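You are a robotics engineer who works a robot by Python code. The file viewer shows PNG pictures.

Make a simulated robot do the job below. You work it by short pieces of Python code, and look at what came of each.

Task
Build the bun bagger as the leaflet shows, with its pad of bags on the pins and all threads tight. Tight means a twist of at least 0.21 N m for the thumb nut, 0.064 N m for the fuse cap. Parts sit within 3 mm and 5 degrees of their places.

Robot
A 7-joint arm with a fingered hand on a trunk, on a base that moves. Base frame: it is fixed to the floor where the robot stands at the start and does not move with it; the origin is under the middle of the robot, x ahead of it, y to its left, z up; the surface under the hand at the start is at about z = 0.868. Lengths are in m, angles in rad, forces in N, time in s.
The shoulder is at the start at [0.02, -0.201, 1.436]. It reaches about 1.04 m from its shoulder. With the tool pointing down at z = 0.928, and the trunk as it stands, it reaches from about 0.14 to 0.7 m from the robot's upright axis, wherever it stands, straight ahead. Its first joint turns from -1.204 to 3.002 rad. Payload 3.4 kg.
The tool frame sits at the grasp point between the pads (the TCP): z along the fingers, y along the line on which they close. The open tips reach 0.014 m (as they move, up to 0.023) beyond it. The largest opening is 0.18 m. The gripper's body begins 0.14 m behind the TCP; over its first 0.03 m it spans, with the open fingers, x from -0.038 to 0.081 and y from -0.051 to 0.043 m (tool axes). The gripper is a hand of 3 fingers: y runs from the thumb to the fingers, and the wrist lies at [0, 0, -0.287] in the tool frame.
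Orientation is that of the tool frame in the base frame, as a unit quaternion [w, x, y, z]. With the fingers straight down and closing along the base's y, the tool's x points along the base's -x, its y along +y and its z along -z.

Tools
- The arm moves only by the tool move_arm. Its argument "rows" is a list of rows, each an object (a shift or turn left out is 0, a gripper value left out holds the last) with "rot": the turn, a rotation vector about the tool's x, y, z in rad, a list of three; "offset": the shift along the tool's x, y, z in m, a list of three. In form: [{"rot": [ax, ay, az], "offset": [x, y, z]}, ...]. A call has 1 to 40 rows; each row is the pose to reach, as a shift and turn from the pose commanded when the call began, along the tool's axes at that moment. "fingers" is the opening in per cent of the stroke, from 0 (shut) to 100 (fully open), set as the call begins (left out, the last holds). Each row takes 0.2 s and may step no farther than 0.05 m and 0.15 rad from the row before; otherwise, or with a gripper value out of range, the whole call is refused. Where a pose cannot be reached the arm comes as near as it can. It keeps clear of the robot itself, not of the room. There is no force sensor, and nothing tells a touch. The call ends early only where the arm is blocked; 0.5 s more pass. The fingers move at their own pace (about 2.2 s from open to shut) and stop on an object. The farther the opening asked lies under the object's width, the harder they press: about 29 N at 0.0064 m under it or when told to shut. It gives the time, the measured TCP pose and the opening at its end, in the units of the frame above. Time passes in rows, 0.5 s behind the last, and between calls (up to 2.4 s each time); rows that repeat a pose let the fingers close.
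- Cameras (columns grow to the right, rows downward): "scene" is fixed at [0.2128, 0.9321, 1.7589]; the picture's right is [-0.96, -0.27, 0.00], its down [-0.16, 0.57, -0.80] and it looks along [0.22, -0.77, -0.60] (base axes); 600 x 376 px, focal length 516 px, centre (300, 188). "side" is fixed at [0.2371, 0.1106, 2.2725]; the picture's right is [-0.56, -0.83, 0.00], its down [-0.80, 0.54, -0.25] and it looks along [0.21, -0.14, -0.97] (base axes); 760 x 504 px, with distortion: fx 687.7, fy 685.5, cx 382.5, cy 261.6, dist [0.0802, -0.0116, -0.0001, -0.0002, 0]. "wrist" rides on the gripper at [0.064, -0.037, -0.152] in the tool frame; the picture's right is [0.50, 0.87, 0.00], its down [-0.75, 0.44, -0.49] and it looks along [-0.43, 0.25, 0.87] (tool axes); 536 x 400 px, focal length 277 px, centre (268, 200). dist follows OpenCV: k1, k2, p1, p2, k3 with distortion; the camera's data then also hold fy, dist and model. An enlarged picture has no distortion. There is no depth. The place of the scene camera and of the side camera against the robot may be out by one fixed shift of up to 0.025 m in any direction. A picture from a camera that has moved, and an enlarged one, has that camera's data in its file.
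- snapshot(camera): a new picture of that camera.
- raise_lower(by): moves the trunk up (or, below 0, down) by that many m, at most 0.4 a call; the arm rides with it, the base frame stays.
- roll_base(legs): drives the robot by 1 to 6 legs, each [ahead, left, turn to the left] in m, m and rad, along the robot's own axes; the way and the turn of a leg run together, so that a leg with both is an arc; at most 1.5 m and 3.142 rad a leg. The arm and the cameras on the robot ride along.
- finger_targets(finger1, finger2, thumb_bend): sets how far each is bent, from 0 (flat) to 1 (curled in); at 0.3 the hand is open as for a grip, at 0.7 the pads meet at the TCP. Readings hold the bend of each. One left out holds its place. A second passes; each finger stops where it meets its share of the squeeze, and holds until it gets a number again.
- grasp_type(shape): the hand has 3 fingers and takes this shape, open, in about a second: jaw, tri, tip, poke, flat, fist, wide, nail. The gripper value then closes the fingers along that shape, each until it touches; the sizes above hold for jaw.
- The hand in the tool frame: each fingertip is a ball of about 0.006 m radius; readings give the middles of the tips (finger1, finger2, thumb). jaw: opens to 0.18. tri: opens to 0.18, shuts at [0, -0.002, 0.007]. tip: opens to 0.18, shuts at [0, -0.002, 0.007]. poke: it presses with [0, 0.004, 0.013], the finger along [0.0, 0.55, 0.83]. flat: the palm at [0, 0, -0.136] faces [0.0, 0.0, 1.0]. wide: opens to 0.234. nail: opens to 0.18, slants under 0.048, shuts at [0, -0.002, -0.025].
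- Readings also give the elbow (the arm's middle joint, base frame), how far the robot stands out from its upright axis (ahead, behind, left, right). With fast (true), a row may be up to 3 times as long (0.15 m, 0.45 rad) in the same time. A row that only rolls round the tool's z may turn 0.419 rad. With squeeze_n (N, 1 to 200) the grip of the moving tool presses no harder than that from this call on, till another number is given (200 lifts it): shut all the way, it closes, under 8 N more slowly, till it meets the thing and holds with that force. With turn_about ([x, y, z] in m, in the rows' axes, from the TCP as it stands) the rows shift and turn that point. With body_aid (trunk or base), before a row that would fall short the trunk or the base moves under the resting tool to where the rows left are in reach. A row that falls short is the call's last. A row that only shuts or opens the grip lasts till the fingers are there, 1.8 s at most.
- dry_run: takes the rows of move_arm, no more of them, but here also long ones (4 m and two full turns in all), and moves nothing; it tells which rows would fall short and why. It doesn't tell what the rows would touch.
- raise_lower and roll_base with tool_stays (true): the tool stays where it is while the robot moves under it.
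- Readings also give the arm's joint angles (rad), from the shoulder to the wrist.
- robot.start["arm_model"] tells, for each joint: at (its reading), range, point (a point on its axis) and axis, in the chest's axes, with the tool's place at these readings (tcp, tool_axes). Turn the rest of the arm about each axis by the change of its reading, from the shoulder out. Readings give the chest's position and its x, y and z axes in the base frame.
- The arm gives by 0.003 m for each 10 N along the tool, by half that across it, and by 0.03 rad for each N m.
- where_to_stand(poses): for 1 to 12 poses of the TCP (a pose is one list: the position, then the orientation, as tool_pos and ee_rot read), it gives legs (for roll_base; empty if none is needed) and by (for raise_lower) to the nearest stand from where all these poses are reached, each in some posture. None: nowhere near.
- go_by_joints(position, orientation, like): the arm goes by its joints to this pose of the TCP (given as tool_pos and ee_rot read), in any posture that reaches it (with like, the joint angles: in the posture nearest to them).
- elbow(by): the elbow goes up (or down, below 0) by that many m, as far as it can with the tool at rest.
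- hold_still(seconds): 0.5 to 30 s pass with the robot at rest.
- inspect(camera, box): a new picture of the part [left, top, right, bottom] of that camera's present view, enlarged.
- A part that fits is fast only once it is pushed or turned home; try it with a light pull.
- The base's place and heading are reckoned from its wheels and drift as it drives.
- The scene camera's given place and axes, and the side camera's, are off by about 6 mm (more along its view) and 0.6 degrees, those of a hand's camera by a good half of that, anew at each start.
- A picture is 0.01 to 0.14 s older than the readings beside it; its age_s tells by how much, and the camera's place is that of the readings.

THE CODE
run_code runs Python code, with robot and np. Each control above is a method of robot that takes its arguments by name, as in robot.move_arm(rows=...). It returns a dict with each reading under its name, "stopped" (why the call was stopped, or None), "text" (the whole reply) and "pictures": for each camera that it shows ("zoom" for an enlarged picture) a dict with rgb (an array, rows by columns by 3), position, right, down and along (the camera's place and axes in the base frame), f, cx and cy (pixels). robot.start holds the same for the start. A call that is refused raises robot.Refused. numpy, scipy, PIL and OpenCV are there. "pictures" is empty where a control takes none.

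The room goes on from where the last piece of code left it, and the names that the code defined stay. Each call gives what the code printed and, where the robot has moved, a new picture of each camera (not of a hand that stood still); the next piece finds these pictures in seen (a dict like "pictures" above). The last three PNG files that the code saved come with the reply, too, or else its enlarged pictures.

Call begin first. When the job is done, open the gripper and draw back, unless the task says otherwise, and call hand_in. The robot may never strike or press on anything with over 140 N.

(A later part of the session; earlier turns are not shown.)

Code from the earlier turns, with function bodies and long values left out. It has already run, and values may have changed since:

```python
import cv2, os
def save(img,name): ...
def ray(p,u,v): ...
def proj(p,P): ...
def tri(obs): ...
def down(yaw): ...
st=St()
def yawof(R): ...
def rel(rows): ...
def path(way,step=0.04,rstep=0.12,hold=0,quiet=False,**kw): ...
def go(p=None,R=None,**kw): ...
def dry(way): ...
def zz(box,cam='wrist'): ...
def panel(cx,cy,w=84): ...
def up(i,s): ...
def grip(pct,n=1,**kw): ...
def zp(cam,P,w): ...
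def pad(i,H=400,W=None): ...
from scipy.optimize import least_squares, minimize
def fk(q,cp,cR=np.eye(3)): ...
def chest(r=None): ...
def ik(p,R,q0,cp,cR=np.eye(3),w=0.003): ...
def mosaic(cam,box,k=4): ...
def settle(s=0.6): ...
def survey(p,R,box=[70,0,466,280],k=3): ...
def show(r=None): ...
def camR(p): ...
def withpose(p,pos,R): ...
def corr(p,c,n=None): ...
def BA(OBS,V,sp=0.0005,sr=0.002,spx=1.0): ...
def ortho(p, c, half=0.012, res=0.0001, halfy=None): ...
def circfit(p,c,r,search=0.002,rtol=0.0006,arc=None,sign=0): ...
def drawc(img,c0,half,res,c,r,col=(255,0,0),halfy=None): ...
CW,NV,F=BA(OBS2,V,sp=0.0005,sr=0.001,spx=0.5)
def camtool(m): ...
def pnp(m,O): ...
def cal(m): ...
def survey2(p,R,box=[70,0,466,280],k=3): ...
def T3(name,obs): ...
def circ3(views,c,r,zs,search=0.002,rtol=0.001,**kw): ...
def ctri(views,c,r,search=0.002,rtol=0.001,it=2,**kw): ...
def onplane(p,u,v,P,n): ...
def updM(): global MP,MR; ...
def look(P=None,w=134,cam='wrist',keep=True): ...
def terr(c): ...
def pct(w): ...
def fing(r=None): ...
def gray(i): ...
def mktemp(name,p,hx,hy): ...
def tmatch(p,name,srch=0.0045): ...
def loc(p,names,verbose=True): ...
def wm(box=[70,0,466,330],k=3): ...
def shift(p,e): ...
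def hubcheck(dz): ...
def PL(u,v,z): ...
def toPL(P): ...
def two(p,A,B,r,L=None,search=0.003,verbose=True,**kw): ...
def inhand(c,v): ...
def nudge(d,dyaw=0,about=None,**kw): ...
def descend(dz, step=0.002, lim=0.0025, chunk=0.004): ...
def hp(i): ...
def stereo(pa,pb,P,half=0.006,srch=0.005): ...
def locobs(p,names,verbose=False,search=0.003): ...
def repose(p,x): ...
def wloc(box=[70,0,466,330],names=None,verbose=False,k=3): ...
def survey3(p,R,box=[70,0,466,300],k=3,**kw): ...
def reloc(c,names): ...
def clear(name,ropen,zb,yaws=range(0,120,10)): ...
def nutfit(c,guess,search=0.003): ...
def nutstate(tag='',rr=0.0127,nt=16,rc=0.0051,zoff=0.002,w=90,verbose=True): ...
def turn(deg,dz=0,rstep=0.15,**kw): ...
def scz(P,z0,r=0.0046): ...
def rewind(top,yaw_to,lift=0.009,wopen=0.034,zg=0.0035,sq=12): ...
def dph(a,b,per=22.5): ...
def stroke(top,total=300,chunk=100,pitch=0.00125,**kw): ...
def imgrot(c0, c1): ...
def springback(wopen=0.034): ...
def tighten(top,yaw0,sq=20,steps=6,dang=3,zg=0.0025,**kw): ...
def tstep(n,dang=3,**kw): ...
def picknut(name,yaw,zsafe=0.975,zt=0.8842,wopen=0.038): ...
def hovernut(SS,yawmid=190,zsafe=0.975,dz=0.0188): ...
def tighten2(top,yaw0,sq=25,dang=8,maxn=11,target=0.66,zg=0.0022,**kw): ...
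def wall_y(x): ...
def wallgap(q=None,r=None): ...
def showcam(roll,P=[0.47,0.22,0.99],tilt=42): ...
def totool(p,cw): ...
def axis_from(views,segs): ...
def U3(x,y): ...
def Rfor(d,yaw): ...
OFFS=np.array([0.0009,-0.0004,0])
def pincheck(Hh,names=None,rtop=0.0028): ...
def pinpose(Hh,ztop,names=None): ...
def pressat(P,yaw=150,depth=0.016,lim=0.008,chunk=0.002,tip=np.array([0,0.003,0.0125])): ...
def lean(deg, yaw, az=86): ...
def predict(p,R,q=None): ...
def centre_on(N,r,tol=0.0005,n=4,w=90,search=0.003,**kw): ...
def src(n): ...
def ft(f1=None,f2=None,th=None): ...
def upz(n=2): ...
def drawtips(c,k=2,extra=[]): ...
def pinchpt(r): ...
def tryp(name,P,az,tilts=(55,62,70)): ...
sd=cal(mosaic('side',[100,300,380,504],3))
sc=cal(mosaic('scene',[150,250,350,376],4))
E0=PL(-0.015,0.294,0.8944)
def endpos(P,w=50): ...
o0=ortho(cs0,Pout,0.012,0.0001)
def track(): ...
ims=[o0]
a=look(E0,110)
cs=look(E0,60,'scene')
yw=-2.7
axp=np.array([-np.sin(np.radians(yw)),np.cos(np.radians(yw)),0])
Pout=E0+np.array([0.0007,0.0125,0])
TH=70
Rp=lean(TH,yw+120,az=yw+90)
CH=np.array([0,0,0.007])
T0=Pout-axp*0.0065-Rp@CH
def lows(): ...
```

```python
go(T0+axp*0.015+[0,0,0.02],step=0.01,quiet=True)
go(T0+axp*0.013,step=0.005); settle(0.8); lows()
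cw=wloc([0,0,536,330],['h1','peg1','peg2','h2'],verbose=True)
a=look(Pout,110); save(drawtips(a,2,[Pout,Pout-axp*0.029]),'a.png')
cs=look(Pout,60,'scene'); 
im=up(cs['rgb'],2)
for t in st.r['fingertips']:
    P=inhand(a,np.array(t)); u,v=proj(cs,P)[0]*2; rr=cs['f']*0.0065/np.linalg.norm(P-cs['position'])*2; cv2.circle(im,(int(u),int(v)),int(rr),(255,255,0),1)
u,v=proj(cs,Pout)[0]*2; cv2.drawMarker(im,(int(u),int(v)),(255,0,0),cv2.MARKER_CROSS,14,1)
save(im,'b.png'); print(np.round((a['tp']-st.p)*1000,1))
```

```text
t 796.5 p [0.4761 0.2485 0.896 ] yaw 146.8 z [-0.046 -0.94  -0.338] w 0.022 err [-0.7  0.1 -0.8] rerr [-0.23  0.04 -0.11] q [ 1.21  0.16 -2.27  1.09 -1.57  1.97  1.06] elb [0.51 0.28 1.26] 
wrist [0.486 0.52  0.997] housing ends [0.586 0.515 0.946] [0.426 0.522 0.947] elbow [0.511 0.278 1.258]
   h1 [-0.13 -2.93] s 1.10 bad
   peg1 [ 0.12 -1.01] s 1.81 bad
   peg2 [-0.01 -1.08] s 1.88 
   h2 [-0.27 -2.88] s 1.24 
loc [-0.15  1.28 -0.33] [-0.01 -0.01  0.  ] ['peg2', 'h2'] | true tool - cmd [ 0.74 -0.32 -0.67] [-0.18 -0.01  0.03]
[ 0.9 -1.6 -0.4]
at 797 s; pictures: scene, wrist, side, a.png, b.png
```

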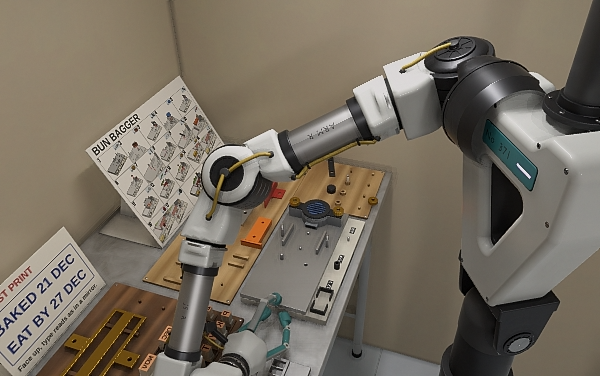

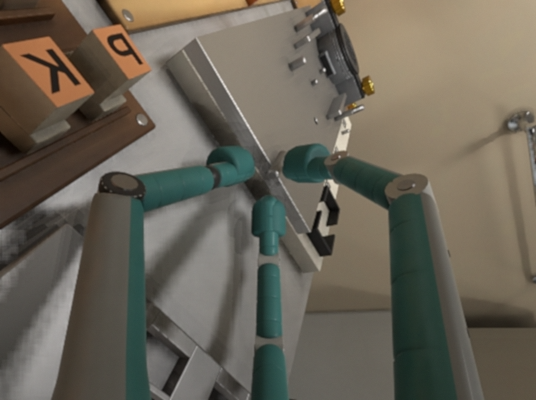

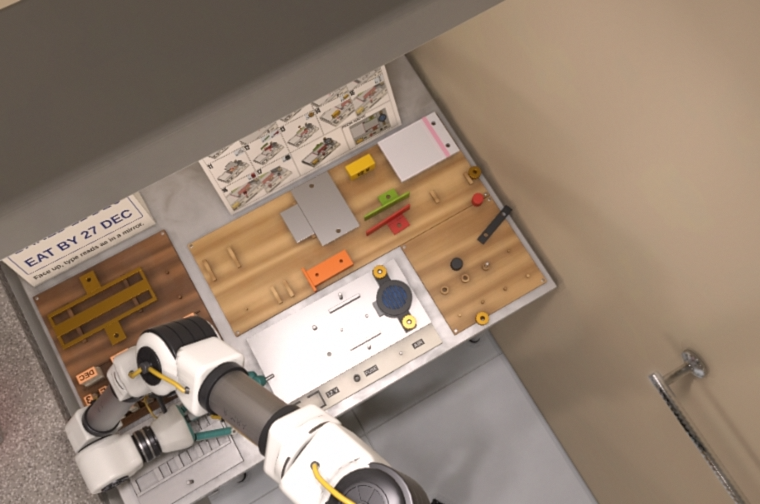

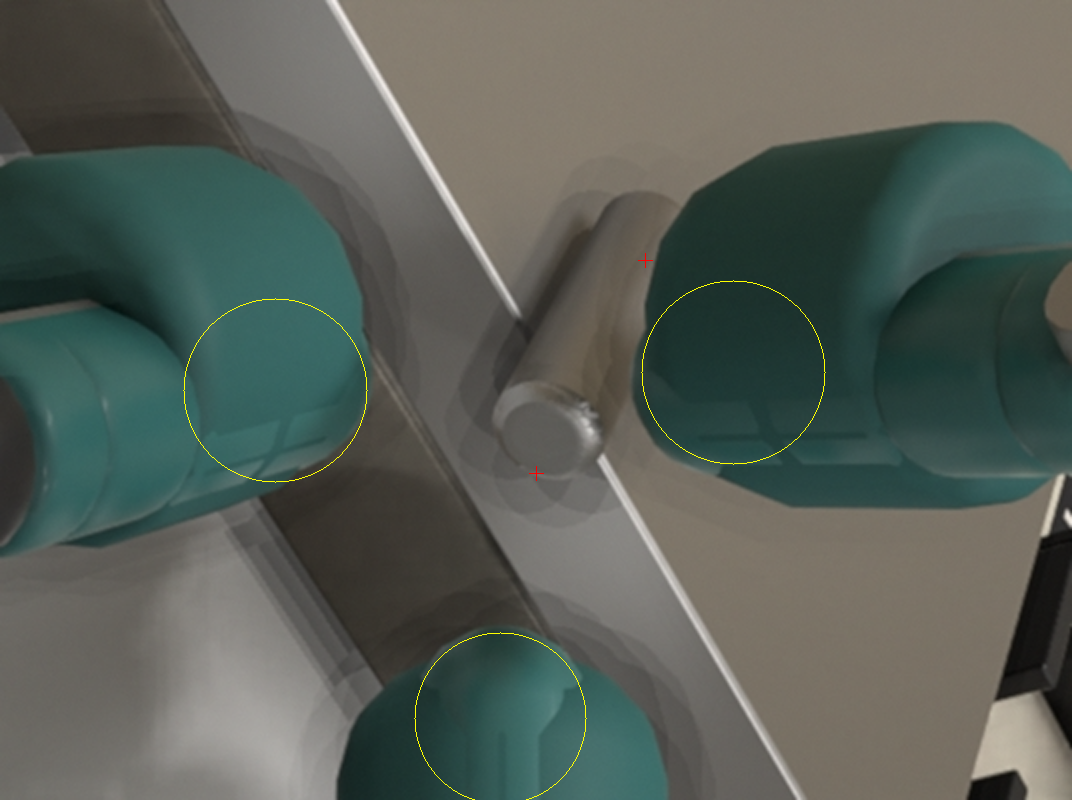

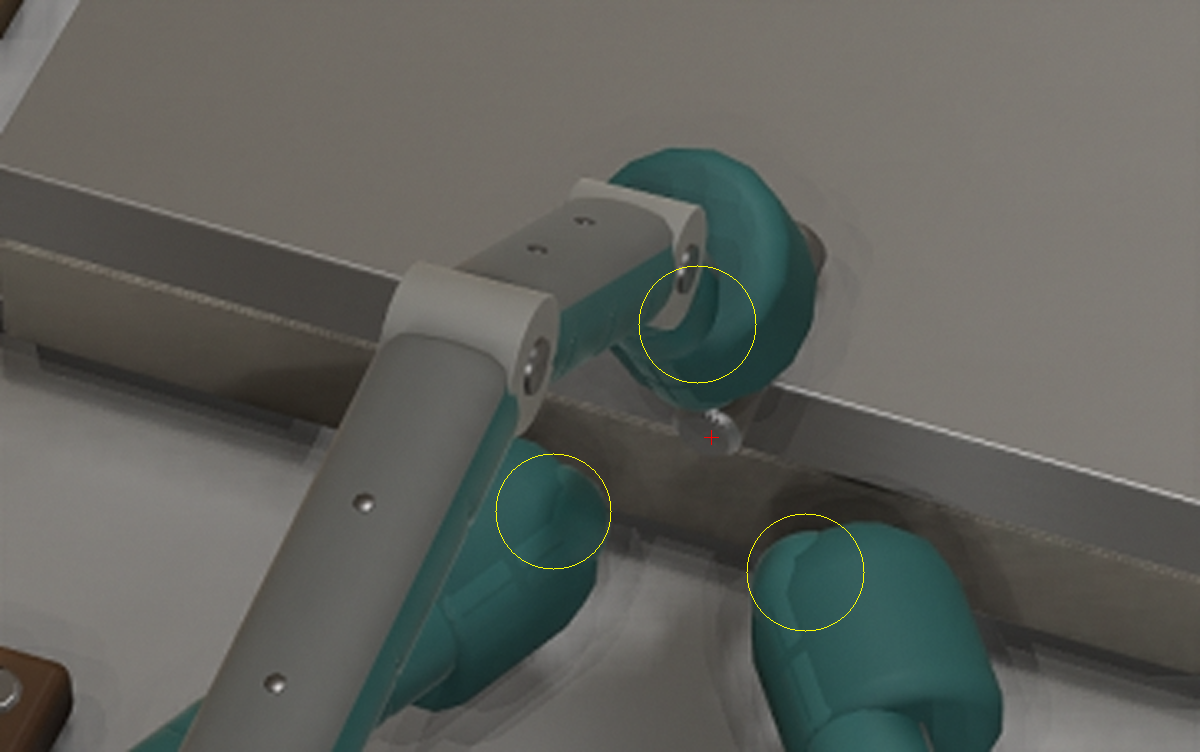

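```python
cF=np.array([0.5673,0.2152,0.8905]); cN=np.array([0.4149,0.2272,0.8905])
ims=[]; VS=[]
for P in (cF,cN):
    z=look(P,60); VS.append(z); im=z['rgb'].copy(); u,v=proj(z,P)[0]; cv2.drawMarker(im,(int(u),int(v)),(255,0,0),cv2.MARKER_CROSS,14,1); print(u,v,np.round((z['tp']-st.p)*1000,1)); ims.append(im)
z=look(Pout,60); VS.append(z); im=z['rgb'].copy(); u,v=proj(z,Pout)[0]; cv2.drawMarker(im,(int(u),int(v)),(255,0,0),cv2.MARKER_CROSS,14,1); print(u,v); ims.append(im)
save(np.hstack(ims),'a.png')
save(np.hstack([ortho(sd,cF,0.01,0.00005),ortho(sc,cF,0.01,0.00005),ortho(sd,cN,0.01,0.00005),ortho(sc,cN,0.01,0.00005)]),'b.png')
```

```text
286.77999773106626 308.33558368928766 [ 0.9 -1.6 -0.4]
268.756966244606 249.10567490853458 [ 0.9 -1.6 -0.4]
268.58937774265274 271.2482514692316
at 797 s; pictures: a.png, b.png
```

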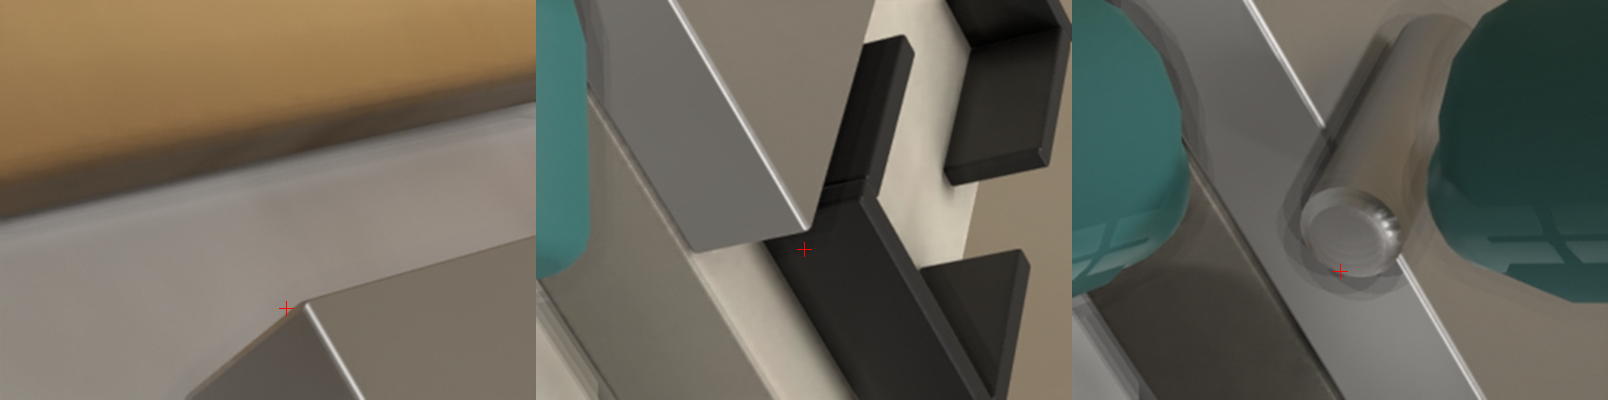

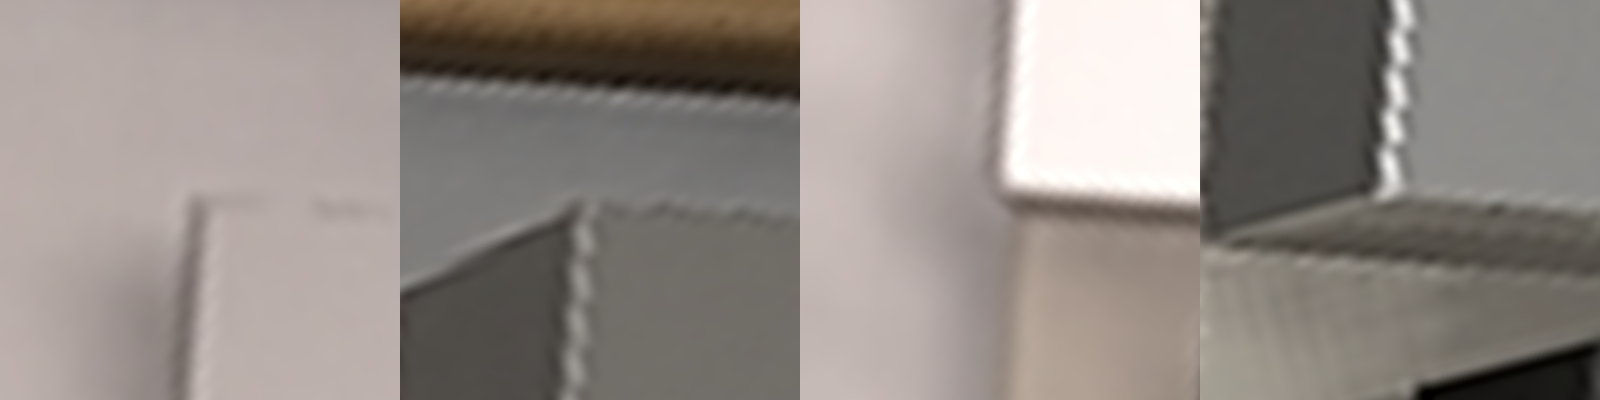

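```python
cF=np.array([0.5672,0.2156,0.8903]); cN=np.array([0.4151,0.2275,0.8903])
obs=[(VS[0],cF,(307,302)),(VS[1],cN,(271,231))]
s=least_squares(lambda e:np.r_[np.concatenate([(proj(p,P-e)[0]-uv)/3 for p,P,uv in obs]),e/0.003],np.zeros(3),x_scale=0.001); e=s.x
print('true - believed',np.round(e*1000,2),np.round(s.fun,2),'true-cmd',np.round((VS[2]['tp']+e-st.p)*1000,1))
o,d=ray(VS[2],277,236); o=o+e
X=o+d*(Pout[1]-o[1])/d[1]; print('pin end at known y',np.round((X-Pout)*1000,1))
X2=o+d*(0.8944-o[2])/d[2]; print('pin end at known z',np.round((X2-Pout)*1000,1))
chk=inhand(VS[2],CH)+e; print('chuck - pin end',np.round((chk-X)*1000,1))
```

```text
true - believed [ 0.09  2.52 -0.32] [-0.6   0.3   0.8  -0.37  0.03  0.84 -0.11] true-cmd [ 1.   0.9 -0.7]
pin end at known y [1.3 0.  0.4]
pin end at known z [ 1.  -0.6  0. ]
chuck - pin end [-0.   7.4 -1.1]
at 797 s; pictures: none, as the robot has not moved
```

```python
go(st.p+[0.0003,0,0.0018]-axp*0.005,step=0.003,quiet=True,fingers=pct(0.018))
go(st.p-axp*0.0092,step=0.002,quiet=True); settle(0.5); print(np.round(upz()*1000,1)); fing()
a=look(Pout,110); im1=drawtips(a,1.5)
grip(0,1,squeeze_n=5); settle(0.5); fing()
a=look(Pout,110); im2=drawtips(a,1.5)
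go(st.p+[0,0,0.008]+axp*0.002,step=0.004,quiet=True); fing()
a=look(st.p,110); im3=drawtips(a,1.5)
save(np.hstack([im1,im2]),'a.png'); save(im3,'b.png')
cs=look(Pout,60,'scene'); save(up(cs['rgb'],1.5),'c.png')
```

```text
[0.8 0.8 0.6]
w 0.0176 bend [0.66, 0.66, 0.66] tips [[0.013, 0.0082, 0.0072], [-0.0129, 0.0066, 0.007], [-0.0001, -0.0149, 0.0074]]
w 0.0035 bend [0.69, 0.68, 0.7] tips [[0.0077, 0.0036, 0.0072], [-0.0097, 0.0038, 0.007], [0.0006, -0.0062, 0.0067]]
w 0.0035 bend [0.69, 0.68, 0.7] tips [[0.0062, 0.0047, 0.0074], [-0.01, 0.0045, 0.0063], [0.0006, -0.0062, 0.0067]]
at 803 s; pictures: scene, wrist, side, a.png, b.png, c.png
```

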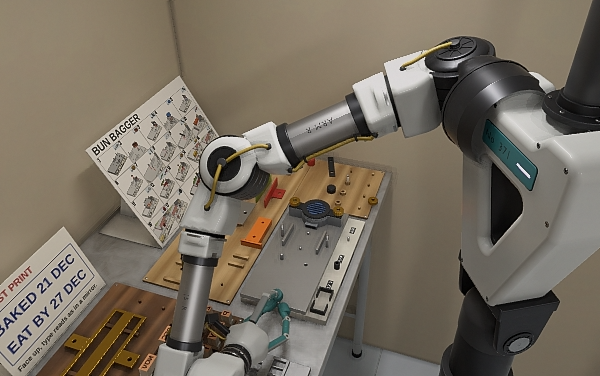

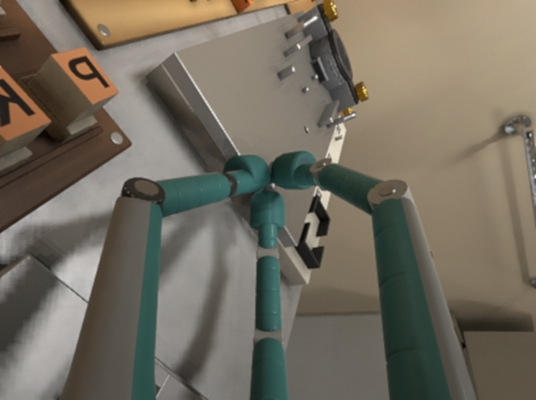

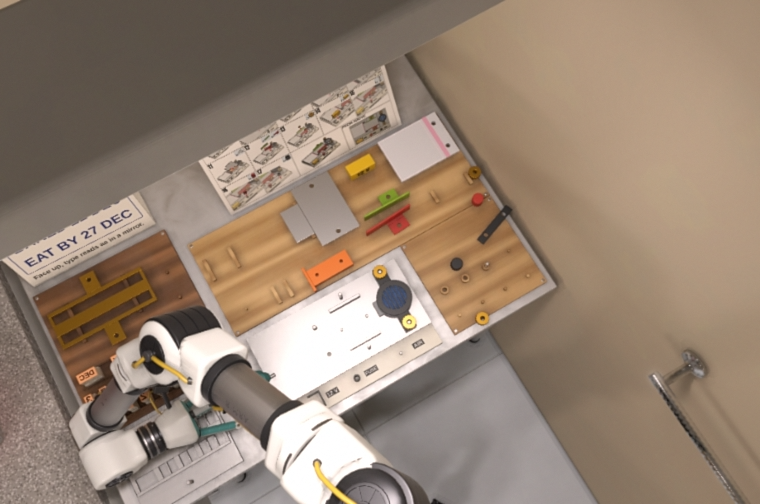

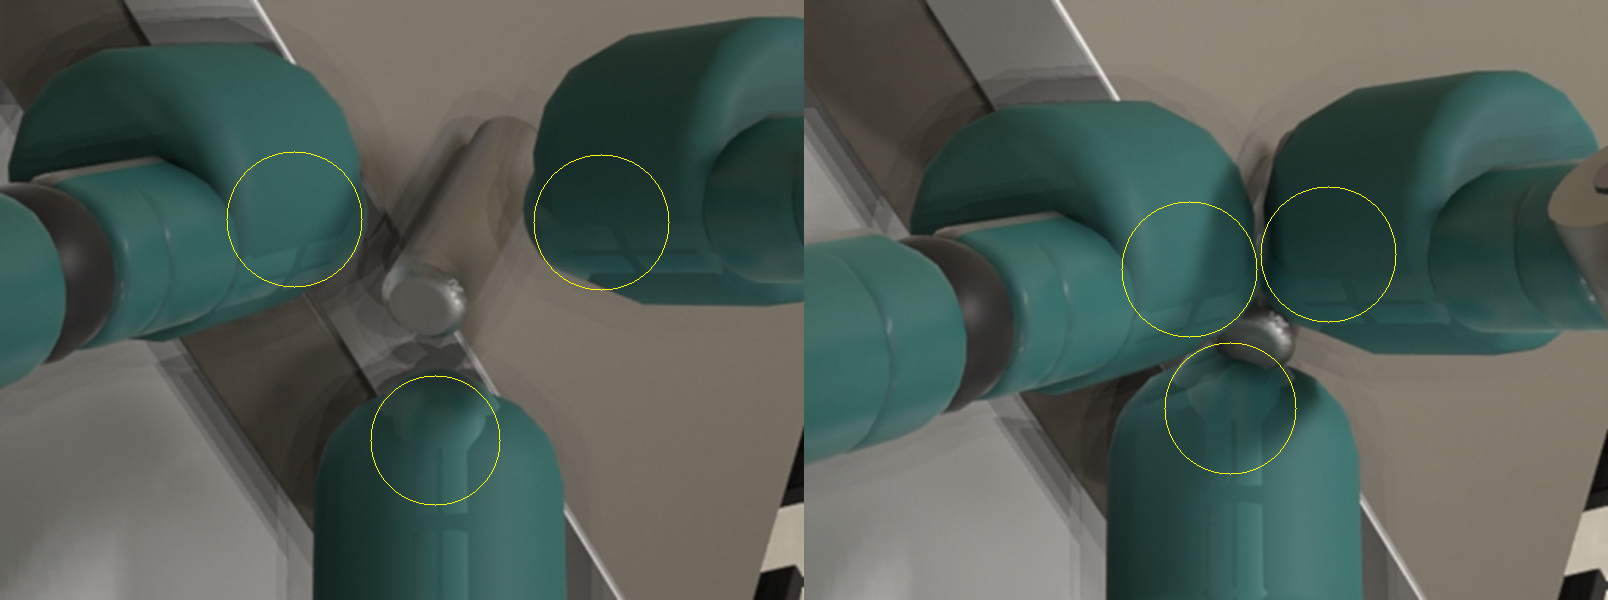

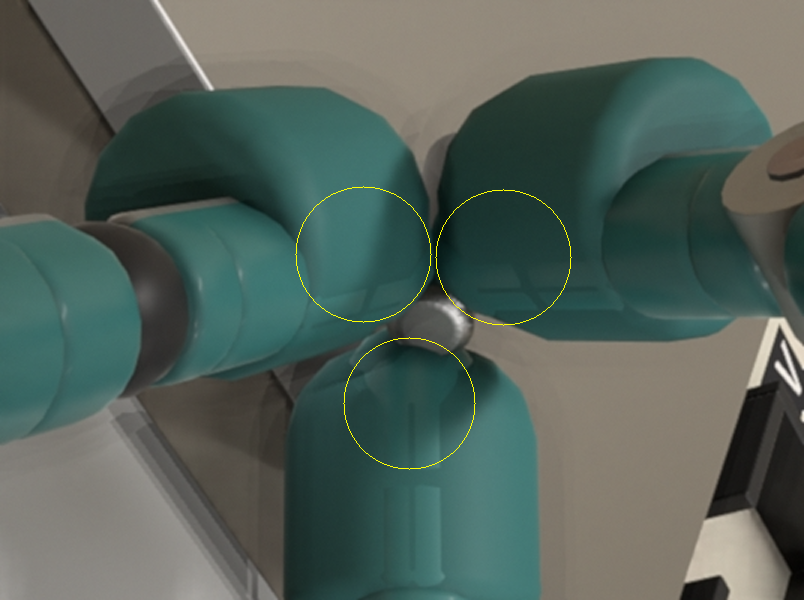

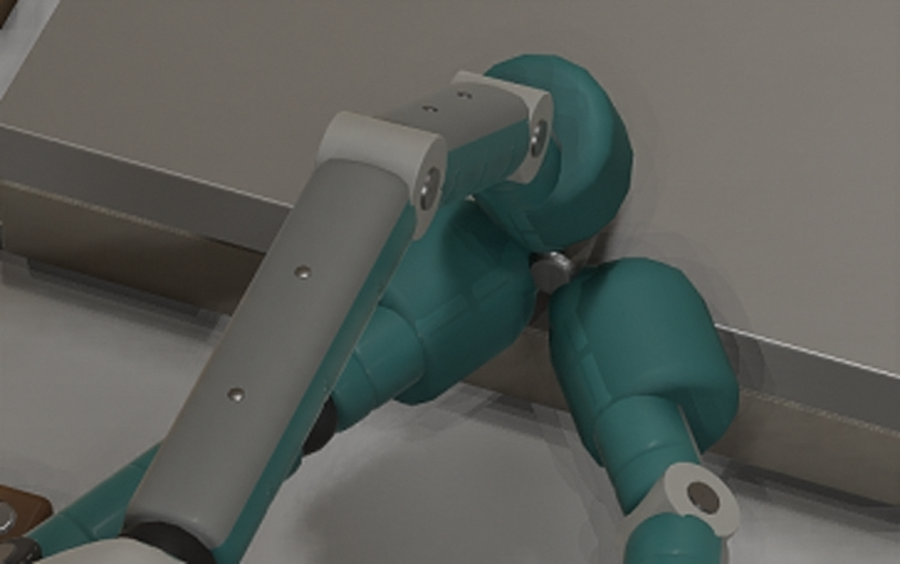

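```python
go(st.p+[0,-0.01,0.03],step=0.01,quiet=True)
go([0.47,0.18,0.945],down(120),step=0.02,rstep=0.12,quiet=True); fing()
PS=[0.47,0.18,0.945]
V1=showcam(120,PS); fing()
V2=showcam(210,PS); fing()
def crop3(cs): return up(cs['rgb'][100:280,200:400],3)
save(np.hstack([crop3(V1[1]),crop3(V2[1])]),'a.png'); save(np.hstack([V1[0]['rgb'],V2[0]['rgb']]),'b.png')
```

```text
w 0.0035 bend [0.69, 0.68, 0.7] tips [[0.0062, 0.0047, 0.0074], [-0.0096, 0.0048, 0.0071], [0.0006, -0.0062, 0.0067]]
w 0.002 bend [0.7, 0.68, 0.7] tips [[0.0062, 0.0047, 0.0074], [-0.0096, 0.0048, 0.0071], [0.0006, -0.0062, 0.0067]]
w 0.0025 bend [0.69, 0.68, 0.7] tips [[0.0051, 0.0039, 0.0077], [-0.0092, 0.0039, 0.0073], [0.0006, -0.0062, 0.0067]]
at 815 s; pictures: scene, wrist, side, a.png, b.png
```

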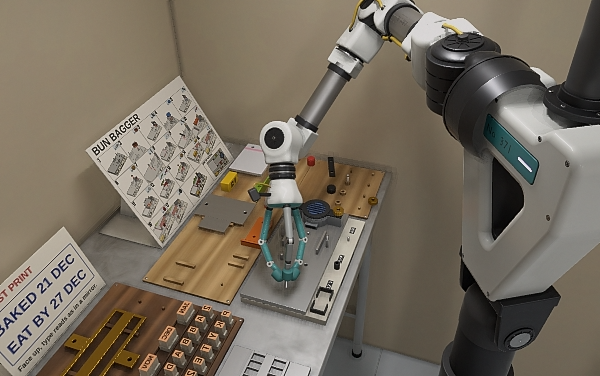

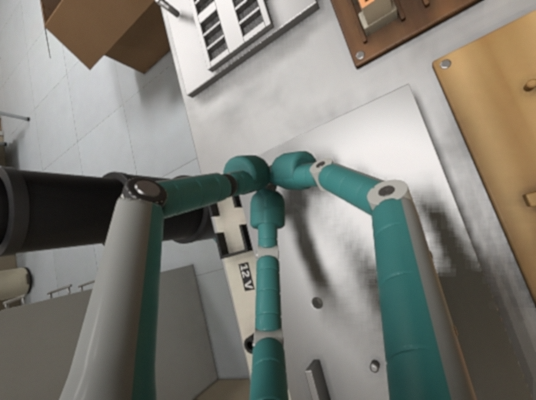

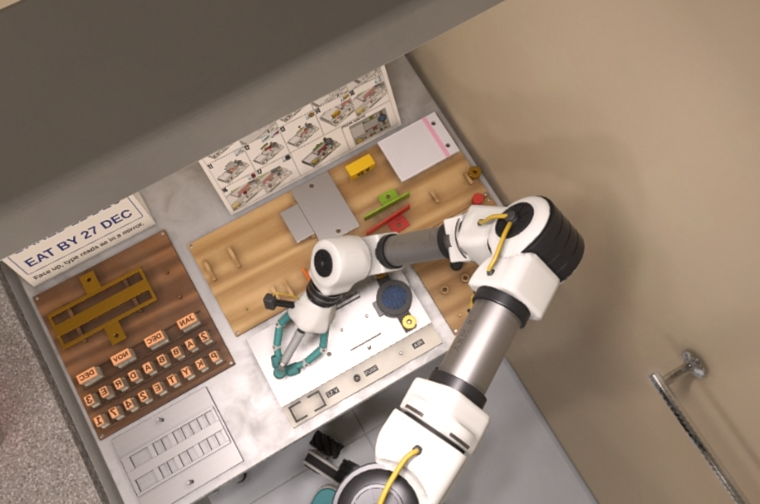

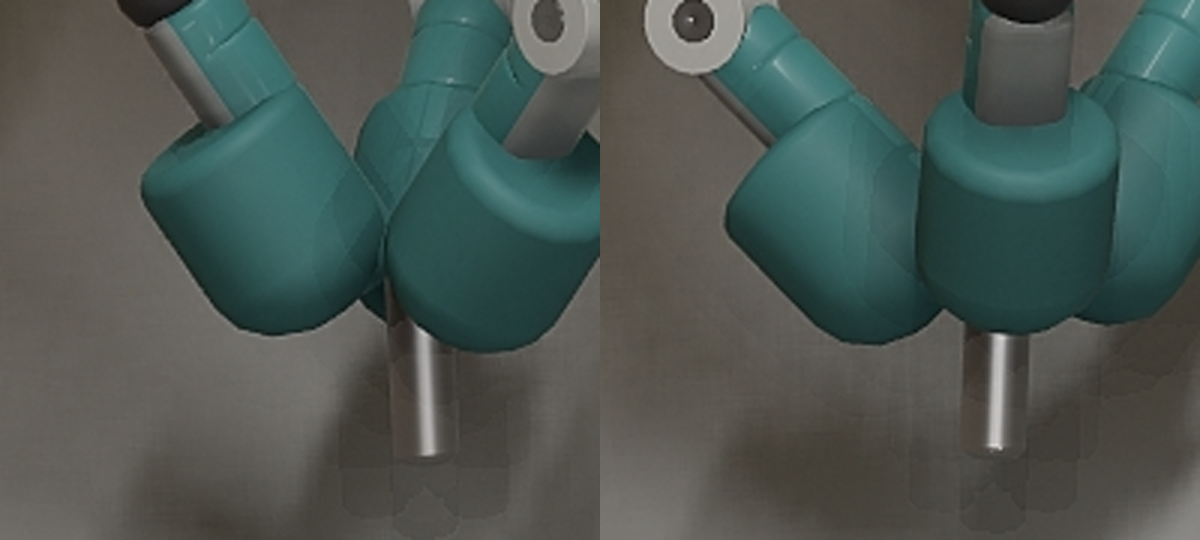

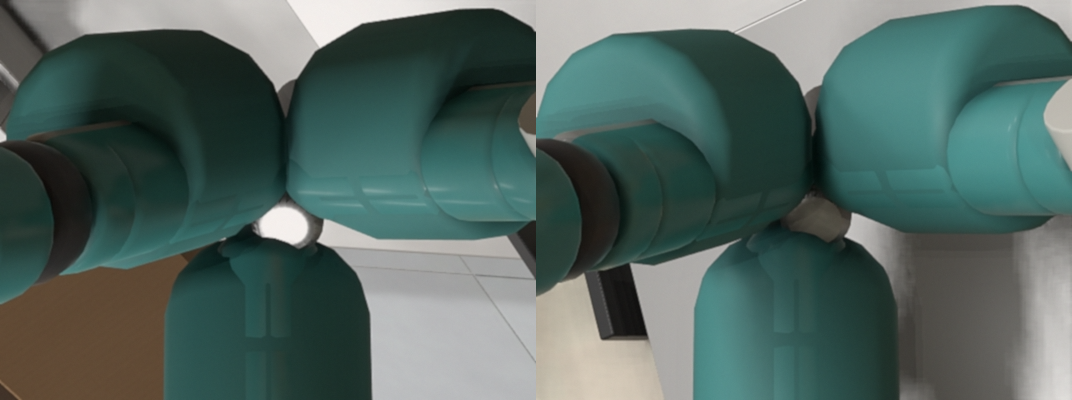

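```python
vs=[totool(V1[1],V1[0]),totool(V2[1],V2[0])]
d=axis_from(vs,[(U3(421.5,340),U3(426,455)),(U3(396.5,340),U3(395,450))]); print(d,np.degrees(np.arccos(d[2])))
PB,res=tri([(vs[0],*U3(426,459)),(vs[1],*U3(395,453))]); print(np.round(PB*1000,1),res)
PT=PB-d*0.029; print(np.round(PT*1000,1))
for V in (V1,V2):
    ct=totool(V[0],V[0]); t_,r_,s_=circfit(ct,PT,0.0027,0.002,0.0004); print(np.round(t_*1000,1),r_,s_)
im=[]
for V,v in zip((V1,V2),vs):
    g=V[1]['rgb'][100:280,200:400].astype(np.float32); g=np.clip((g-55)*4,0,255)
    x=up(g.astype(np.uint8),3)
    for P in (PB,PB-d*0.012):
        u,w=(proj(v,P)[0]-[200,100])*3; 
        for s in (-1,1): cv2.circle(x,(int(u+s*0.0039*v['f']/np.linalg.norm(v['position'])*3),int(w)),2,(255,0,0),-1)
    im.append(x)
save(np.hstack(im),'a.png')
```

```text
[0.04867653 0.01145826 0.99874887] 2.866383303503714
[-1.3  2.6 33.9] [array([ 0. , -0.1]), array([0. , 0.1])]
[-2.7  2.3  5. ]
[-2.1  1.9  5. ] 0.00256254520779103 1.759489893913269
[-0.7  3.8  5. ] 0.00234987597485155 1.2153599262237549
at 815 s; pictures: a.png
```

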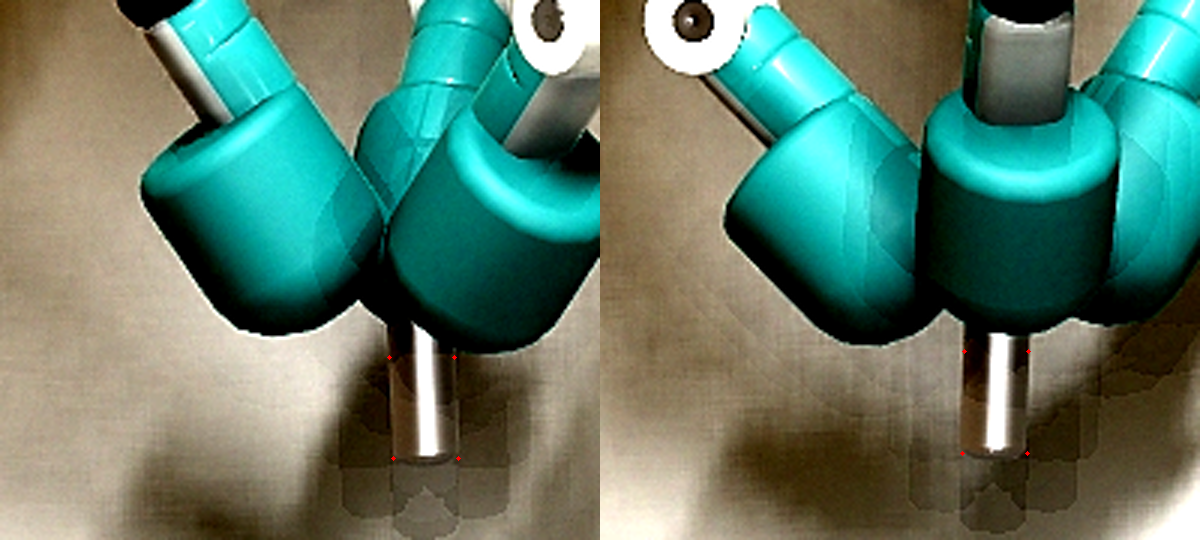

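```python
Ri=Rfor(d*[0.7,0.7,1],140); Hh=F['h2'].copy(); Hh[2]=0.8905
S0=Hh+[0.004,0.016,0]
t=S0-Ri@PB-OFFS
go([t[0],t[1]+0.02,0.94],Ri,step=0.03,rstep=0.15,quiet=True); fing()
go(t+[0,0,0.003],step=0.01,quiet=True)
cs1=look(S0+[0,0,0.005],100,'scene'); u0=upz(1)
go(t+[0,0,-0.005],step=0.002,quiet=True); fing(); u1=upz(); print(np.round(u0*1000,1),np.round(u1*1000,1))
cs2=look(S0+[0,0,0.005],100,'scene'); a=look(st.p,90)
save(np.hstack([crop3(cs1),crop3(cs2)]),'a.png'); save(a['rgb'],'b.png')
```

```text
w 0.0026 bend [0.7, 0.68, 0.7] tips [[0.0057, 0.0042, 0.0064], [-0.0088, 0.0055, 0.0064], [0.0005, -0.0052, 0.0067]]
w 0.0039 bend [0.7, 0.69, 0.7] tips [[0.0057, 0.0042, 0.0064], [-0.0082, 0.0038, 0.0055], [0.0005, -0.0052, 0.0067]]
[ 1.1 -0.6 -0.6] [-0.5 -1.   4.9]
at 820 s; pictures: scene, wrist, side, a.png, b.png
```

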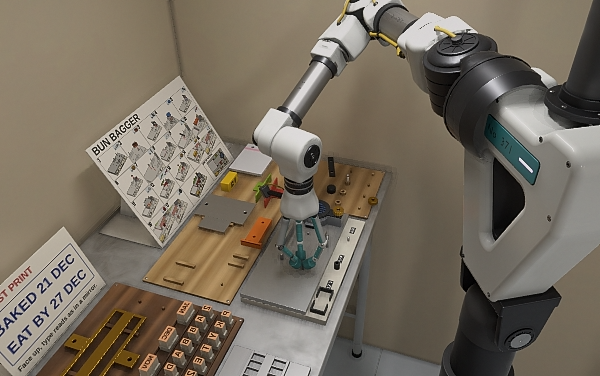

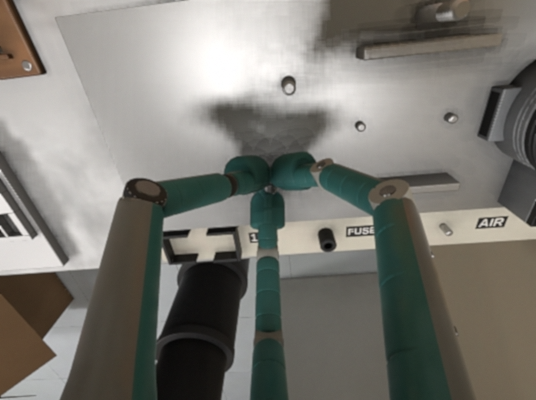

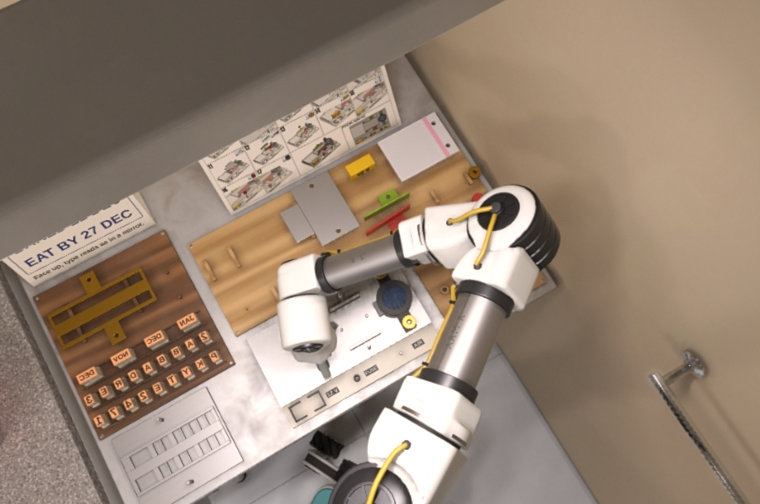

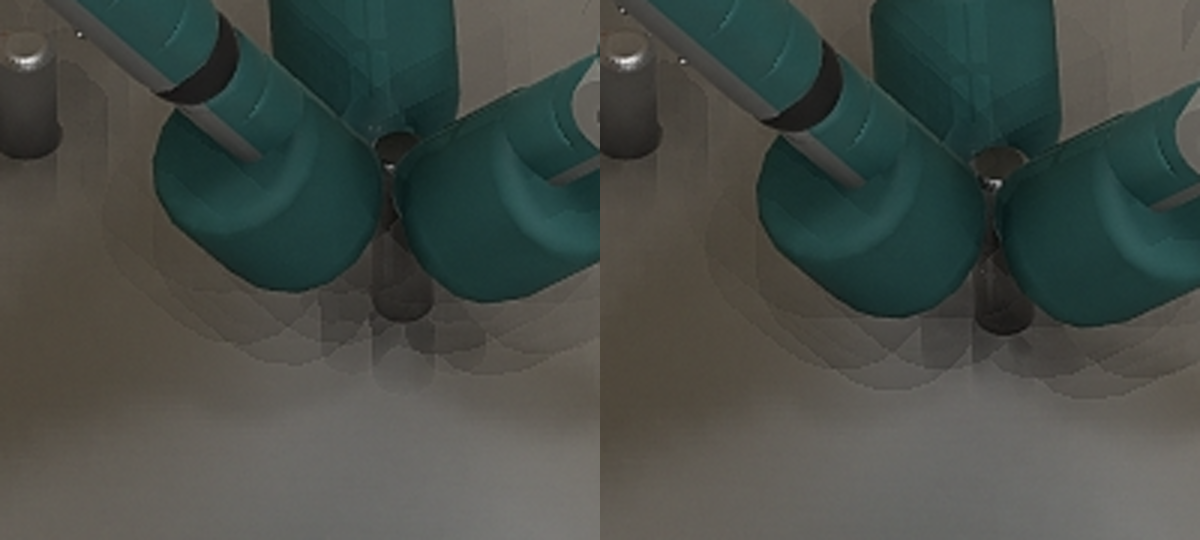

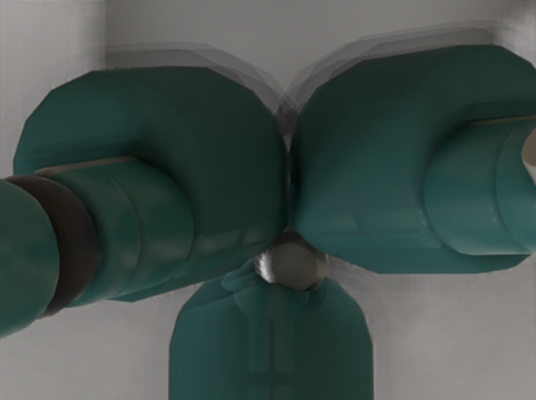

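```python
grip(0,1,squeeze_n=1.5); fing(); print(np.round(upz()*1000,1))
cs1=look(S0+[0,0,0.005],100,'scene')
u=upz()
if u[2]>0.003:
    grip(pct(0.009),1); fing(); print(np.round(upz()*1000,1))
cs2=look(S0+[0,0,0.005],100,'scene'); a=look(st.p,90)
save(np.hstack([crop3(cs1),crop3(cs2)]),'a.png'); save(a['rgb'],'b.png')
```

```text
w 0.0023 bend [0.7, 0.68, 0.7] tips [[0.0057, 0.0042, 0.0064], [-0.0102, 0.0037, 0.0071], [-0.0002, -0.0063, 0.0067]]
[-0.4 -0.1  2.9]
at 821 s; pictures: scene, wrist, side, a.png, b.png
```

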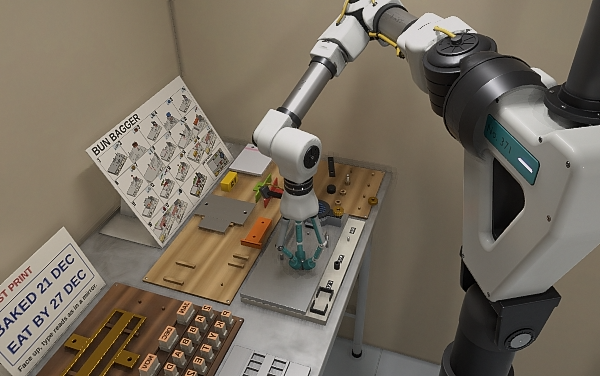

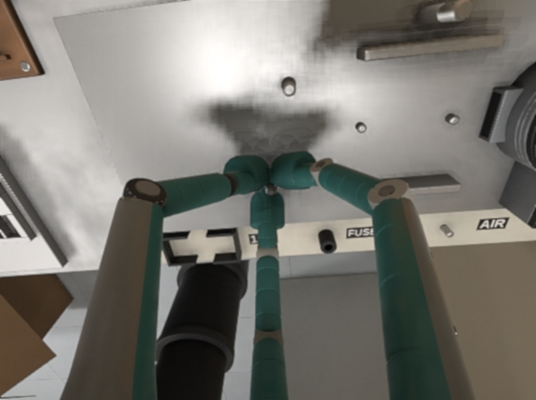

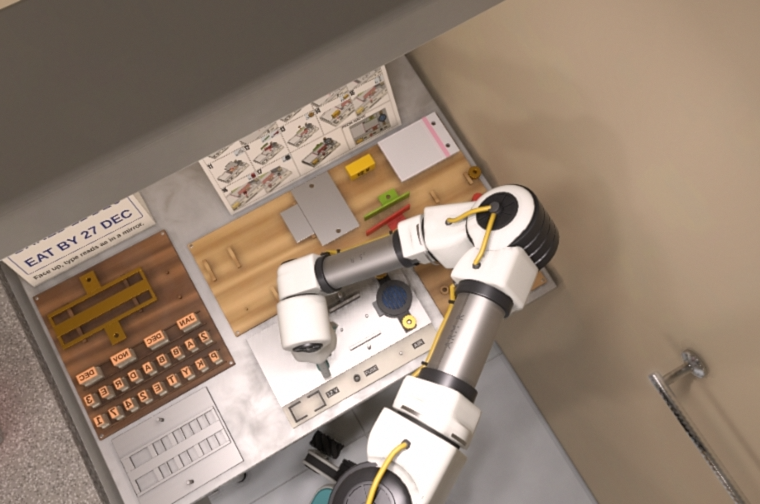

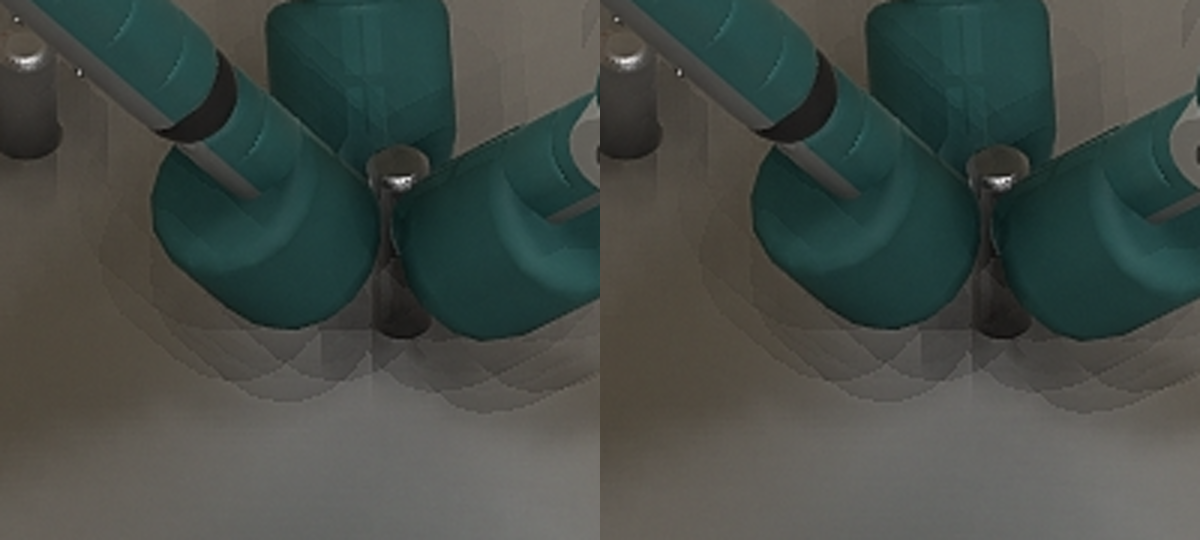

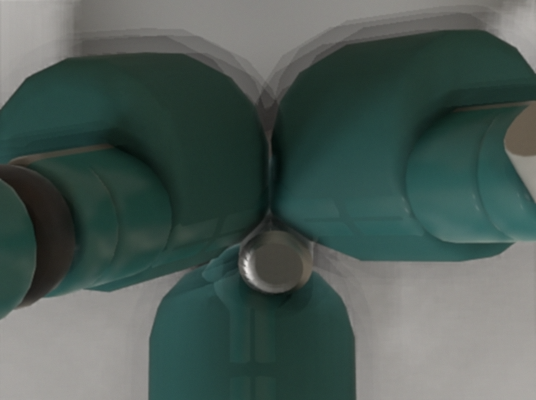

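```python
go(st.p+[0,0,-0.002],step=0.001,quiet=True); settle(1.0); u=upz(); print(np.round(u*1000,1))
go(st.p+[0,0,max(u[2]-0.0008,0)],step=0.002,quiet=True,squeeze_n=4); fing(); print(np.round(upz()*1000,1))
tp,im=pinpose(S0,0.9195,['h1','peg1','peg2','FUSE','AIR','s1','air'])
cs2=look(S0+[0,0,0.005],100,'scene'); cs3=look(Hh+[0,0,0.005],100,'scene')
x=up(cs2['rgb'][130:240,270:380],6)
for P,r_,col in ((np.array([tp[0],tp[1],0.8915]),0.0039,(255,0,0)),(tp,0.0029,(255,255,0))):
    th=np.radians(np.arange(0,360,15)); uv=(proj(cs2,P+r_*np.stack([np.cos(th),np.sin(th),0*th],1))-[270,130])*6
    for u_,v_ in uv: cv2.circle(x,(int(u_),int(v_)),1,col,-1)
save(np.clip(x.astype(float)*1.6,0,255),'a.png'); print(tp)
```

```text
[0.4 0.1 1.2]
w 0.0034 bend [0.7, 0.68, 0.71] tips [[0.0053, 0.0041, 0.0074], [-0.0088, 0.0045, 0.0064], [0.0001, -0.0055, 0.0068]]
[0.5 0.1 0.8]
loc [ 0.34 -0.42  0.05] [ 0.   -0.    0.01] ['h1', 'peg1', 'peg2'] | true tool - cmd [ 0.82 -0.29  0.84] [-0.02 -0.02 -0.37]
[0.4531 0.1103 0.9194] r [3.05, 3.05] [[1.3, 1.4], [-0.4, 0.3]]
top - hole [-0.7 -0.7 28.9]
[0.45313142 0.11034232 0.91938723]
at 823 s; pictures: scene, wrist, side, a.png
```

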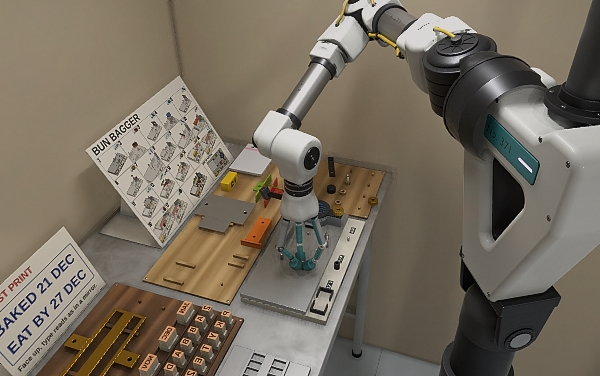

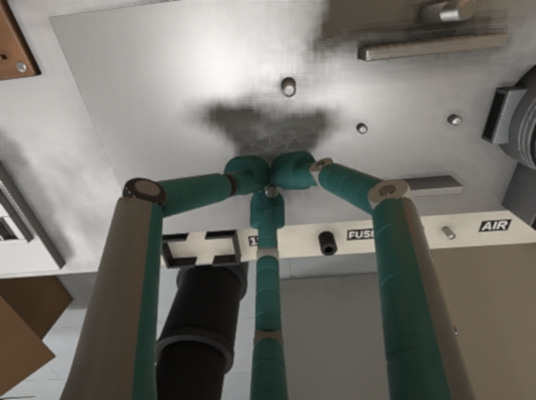

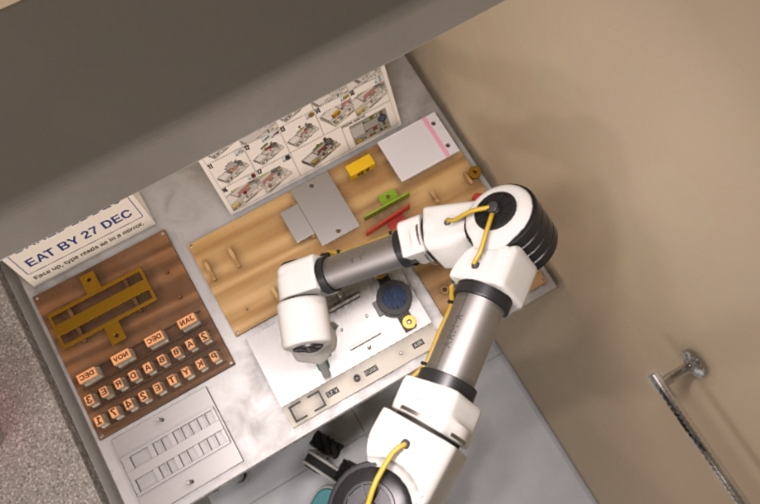

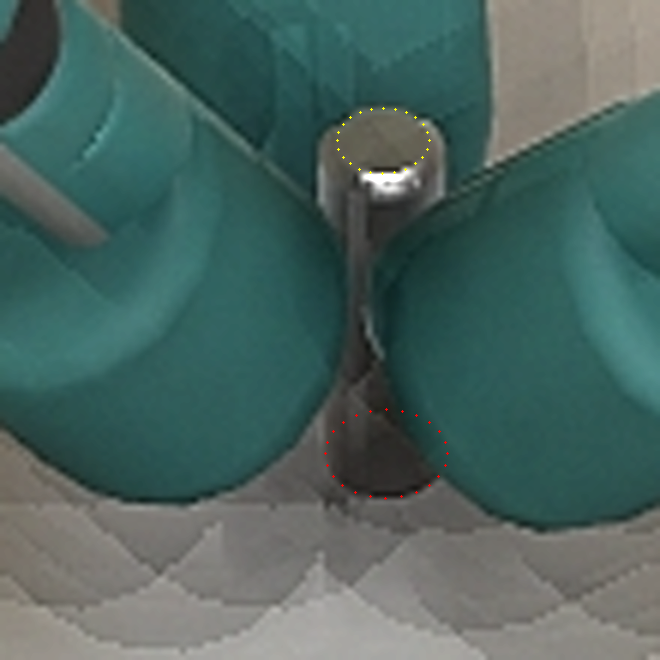

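```python
dxy=Hh-tp; dxy[2]=0
go(st.p+[0,0,0.0028],step=0.002,quiet=True); go(st.p+dxy,step=0.005,quiet=True); settle(0.5)
NM=['h1','peg1','peg2','FUSE','AIR','s1','air']
tp,im=pinpose(Hh,0.9218,NM)
e=Hh-tp; e[2]=0
if np.linalg.norm(e)>0.0005:
    go(st.p+e*0.8,quiet=True); tp,im=pinpose(Hh,0.9218,NM)
def footimg(tp):
    cs2=look(Hh+[0,0,0.005],100,'scene'); x=up(cs2['rgb'][130:240,250:360],5)
    for P,r_,col in ((tp-[0,0,0.028],0.0039,(255,0,0)),(tp,0.0029,(255,255,0)),(Hh,0.0045,(0,255,0))):
        th=np.radians(np.arange(0,360,15)); uv=(proj(cs2,P+r_*np.stack([np.cos(th),np.sin(th),0*th],1))-[250,130])*5
        for u_,v_ in uv: cv2.circle(x,(int(u_),int(v_)),1,col,-1)
    return np.clip(x.astype(float)*1.6,0,255)
i1=footimg(tp)
ok=descend(0.0075,step=0.001,lim=0.002,chunk=0.0025)
tp2,im=pinpose(Hh,st.p[2]+0.0015,NM); save(np.hstack([i1,footimg(tp2)]),'a.png')
```

```text
loc [1.66 0.86 0.66] [-0.06  0.01  0.07] ['h1', 'peg1', 'peg2', 'FUSE', 'AIR'] | true tool - cmd [ 0.74 -0.71  0.85] [-0.03 -0.02 -0.24]
[0.4491 0.0942 0.9203] r [3.18, 3.26] [[1.4, 1.6], [-0.5, 0.3]]
top - hole [-0.8 -0.9 29.8]
loc [0.43 0.05 0.64] [-0.05  0.03  0.01] ['h1', 'peg1', 'peg2', 'FUSE', 'AIR'] | true tool - cmd [1.23 0.02 0.5 ] [-0.07  0.04 -0.2 ]
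[0.4487 0.0965 0.9185] r [2.74, 2.34] [[2.4, 2.6], [-0.9, 0.5]]
top - hole [-1.2  1.5 28. ]
  z cmd 0.9181 held up 1.7 mm, xy err [-0.4 -0.3] rot [ 0.01 -0.04 -0.28] w 0.0036
  z cmd 0.9156 held up 2.2 mm, xy err [ 0.2 -1.2] rot [ 0.06  0.03 -0.22] w 0.0042
loc [0.48 0.81 0.8 ] [-0.07  0.02  0.01] ['h1', 'peg1', 'peg2', 'FUSE', 'AIR'] | true tool - cmd [ 0.65 -0.57  2.99] [-0.01  0.05 -0.2 ]
[0.4495 0.0948 0.9192] r [2.95, 2.81] [[0.2, 0.2], [-0.1, 0.0]]
top - hole [-0.4 -0.2 28.7]
at 828 s; pictures: scene, wrist, side, a.png
```

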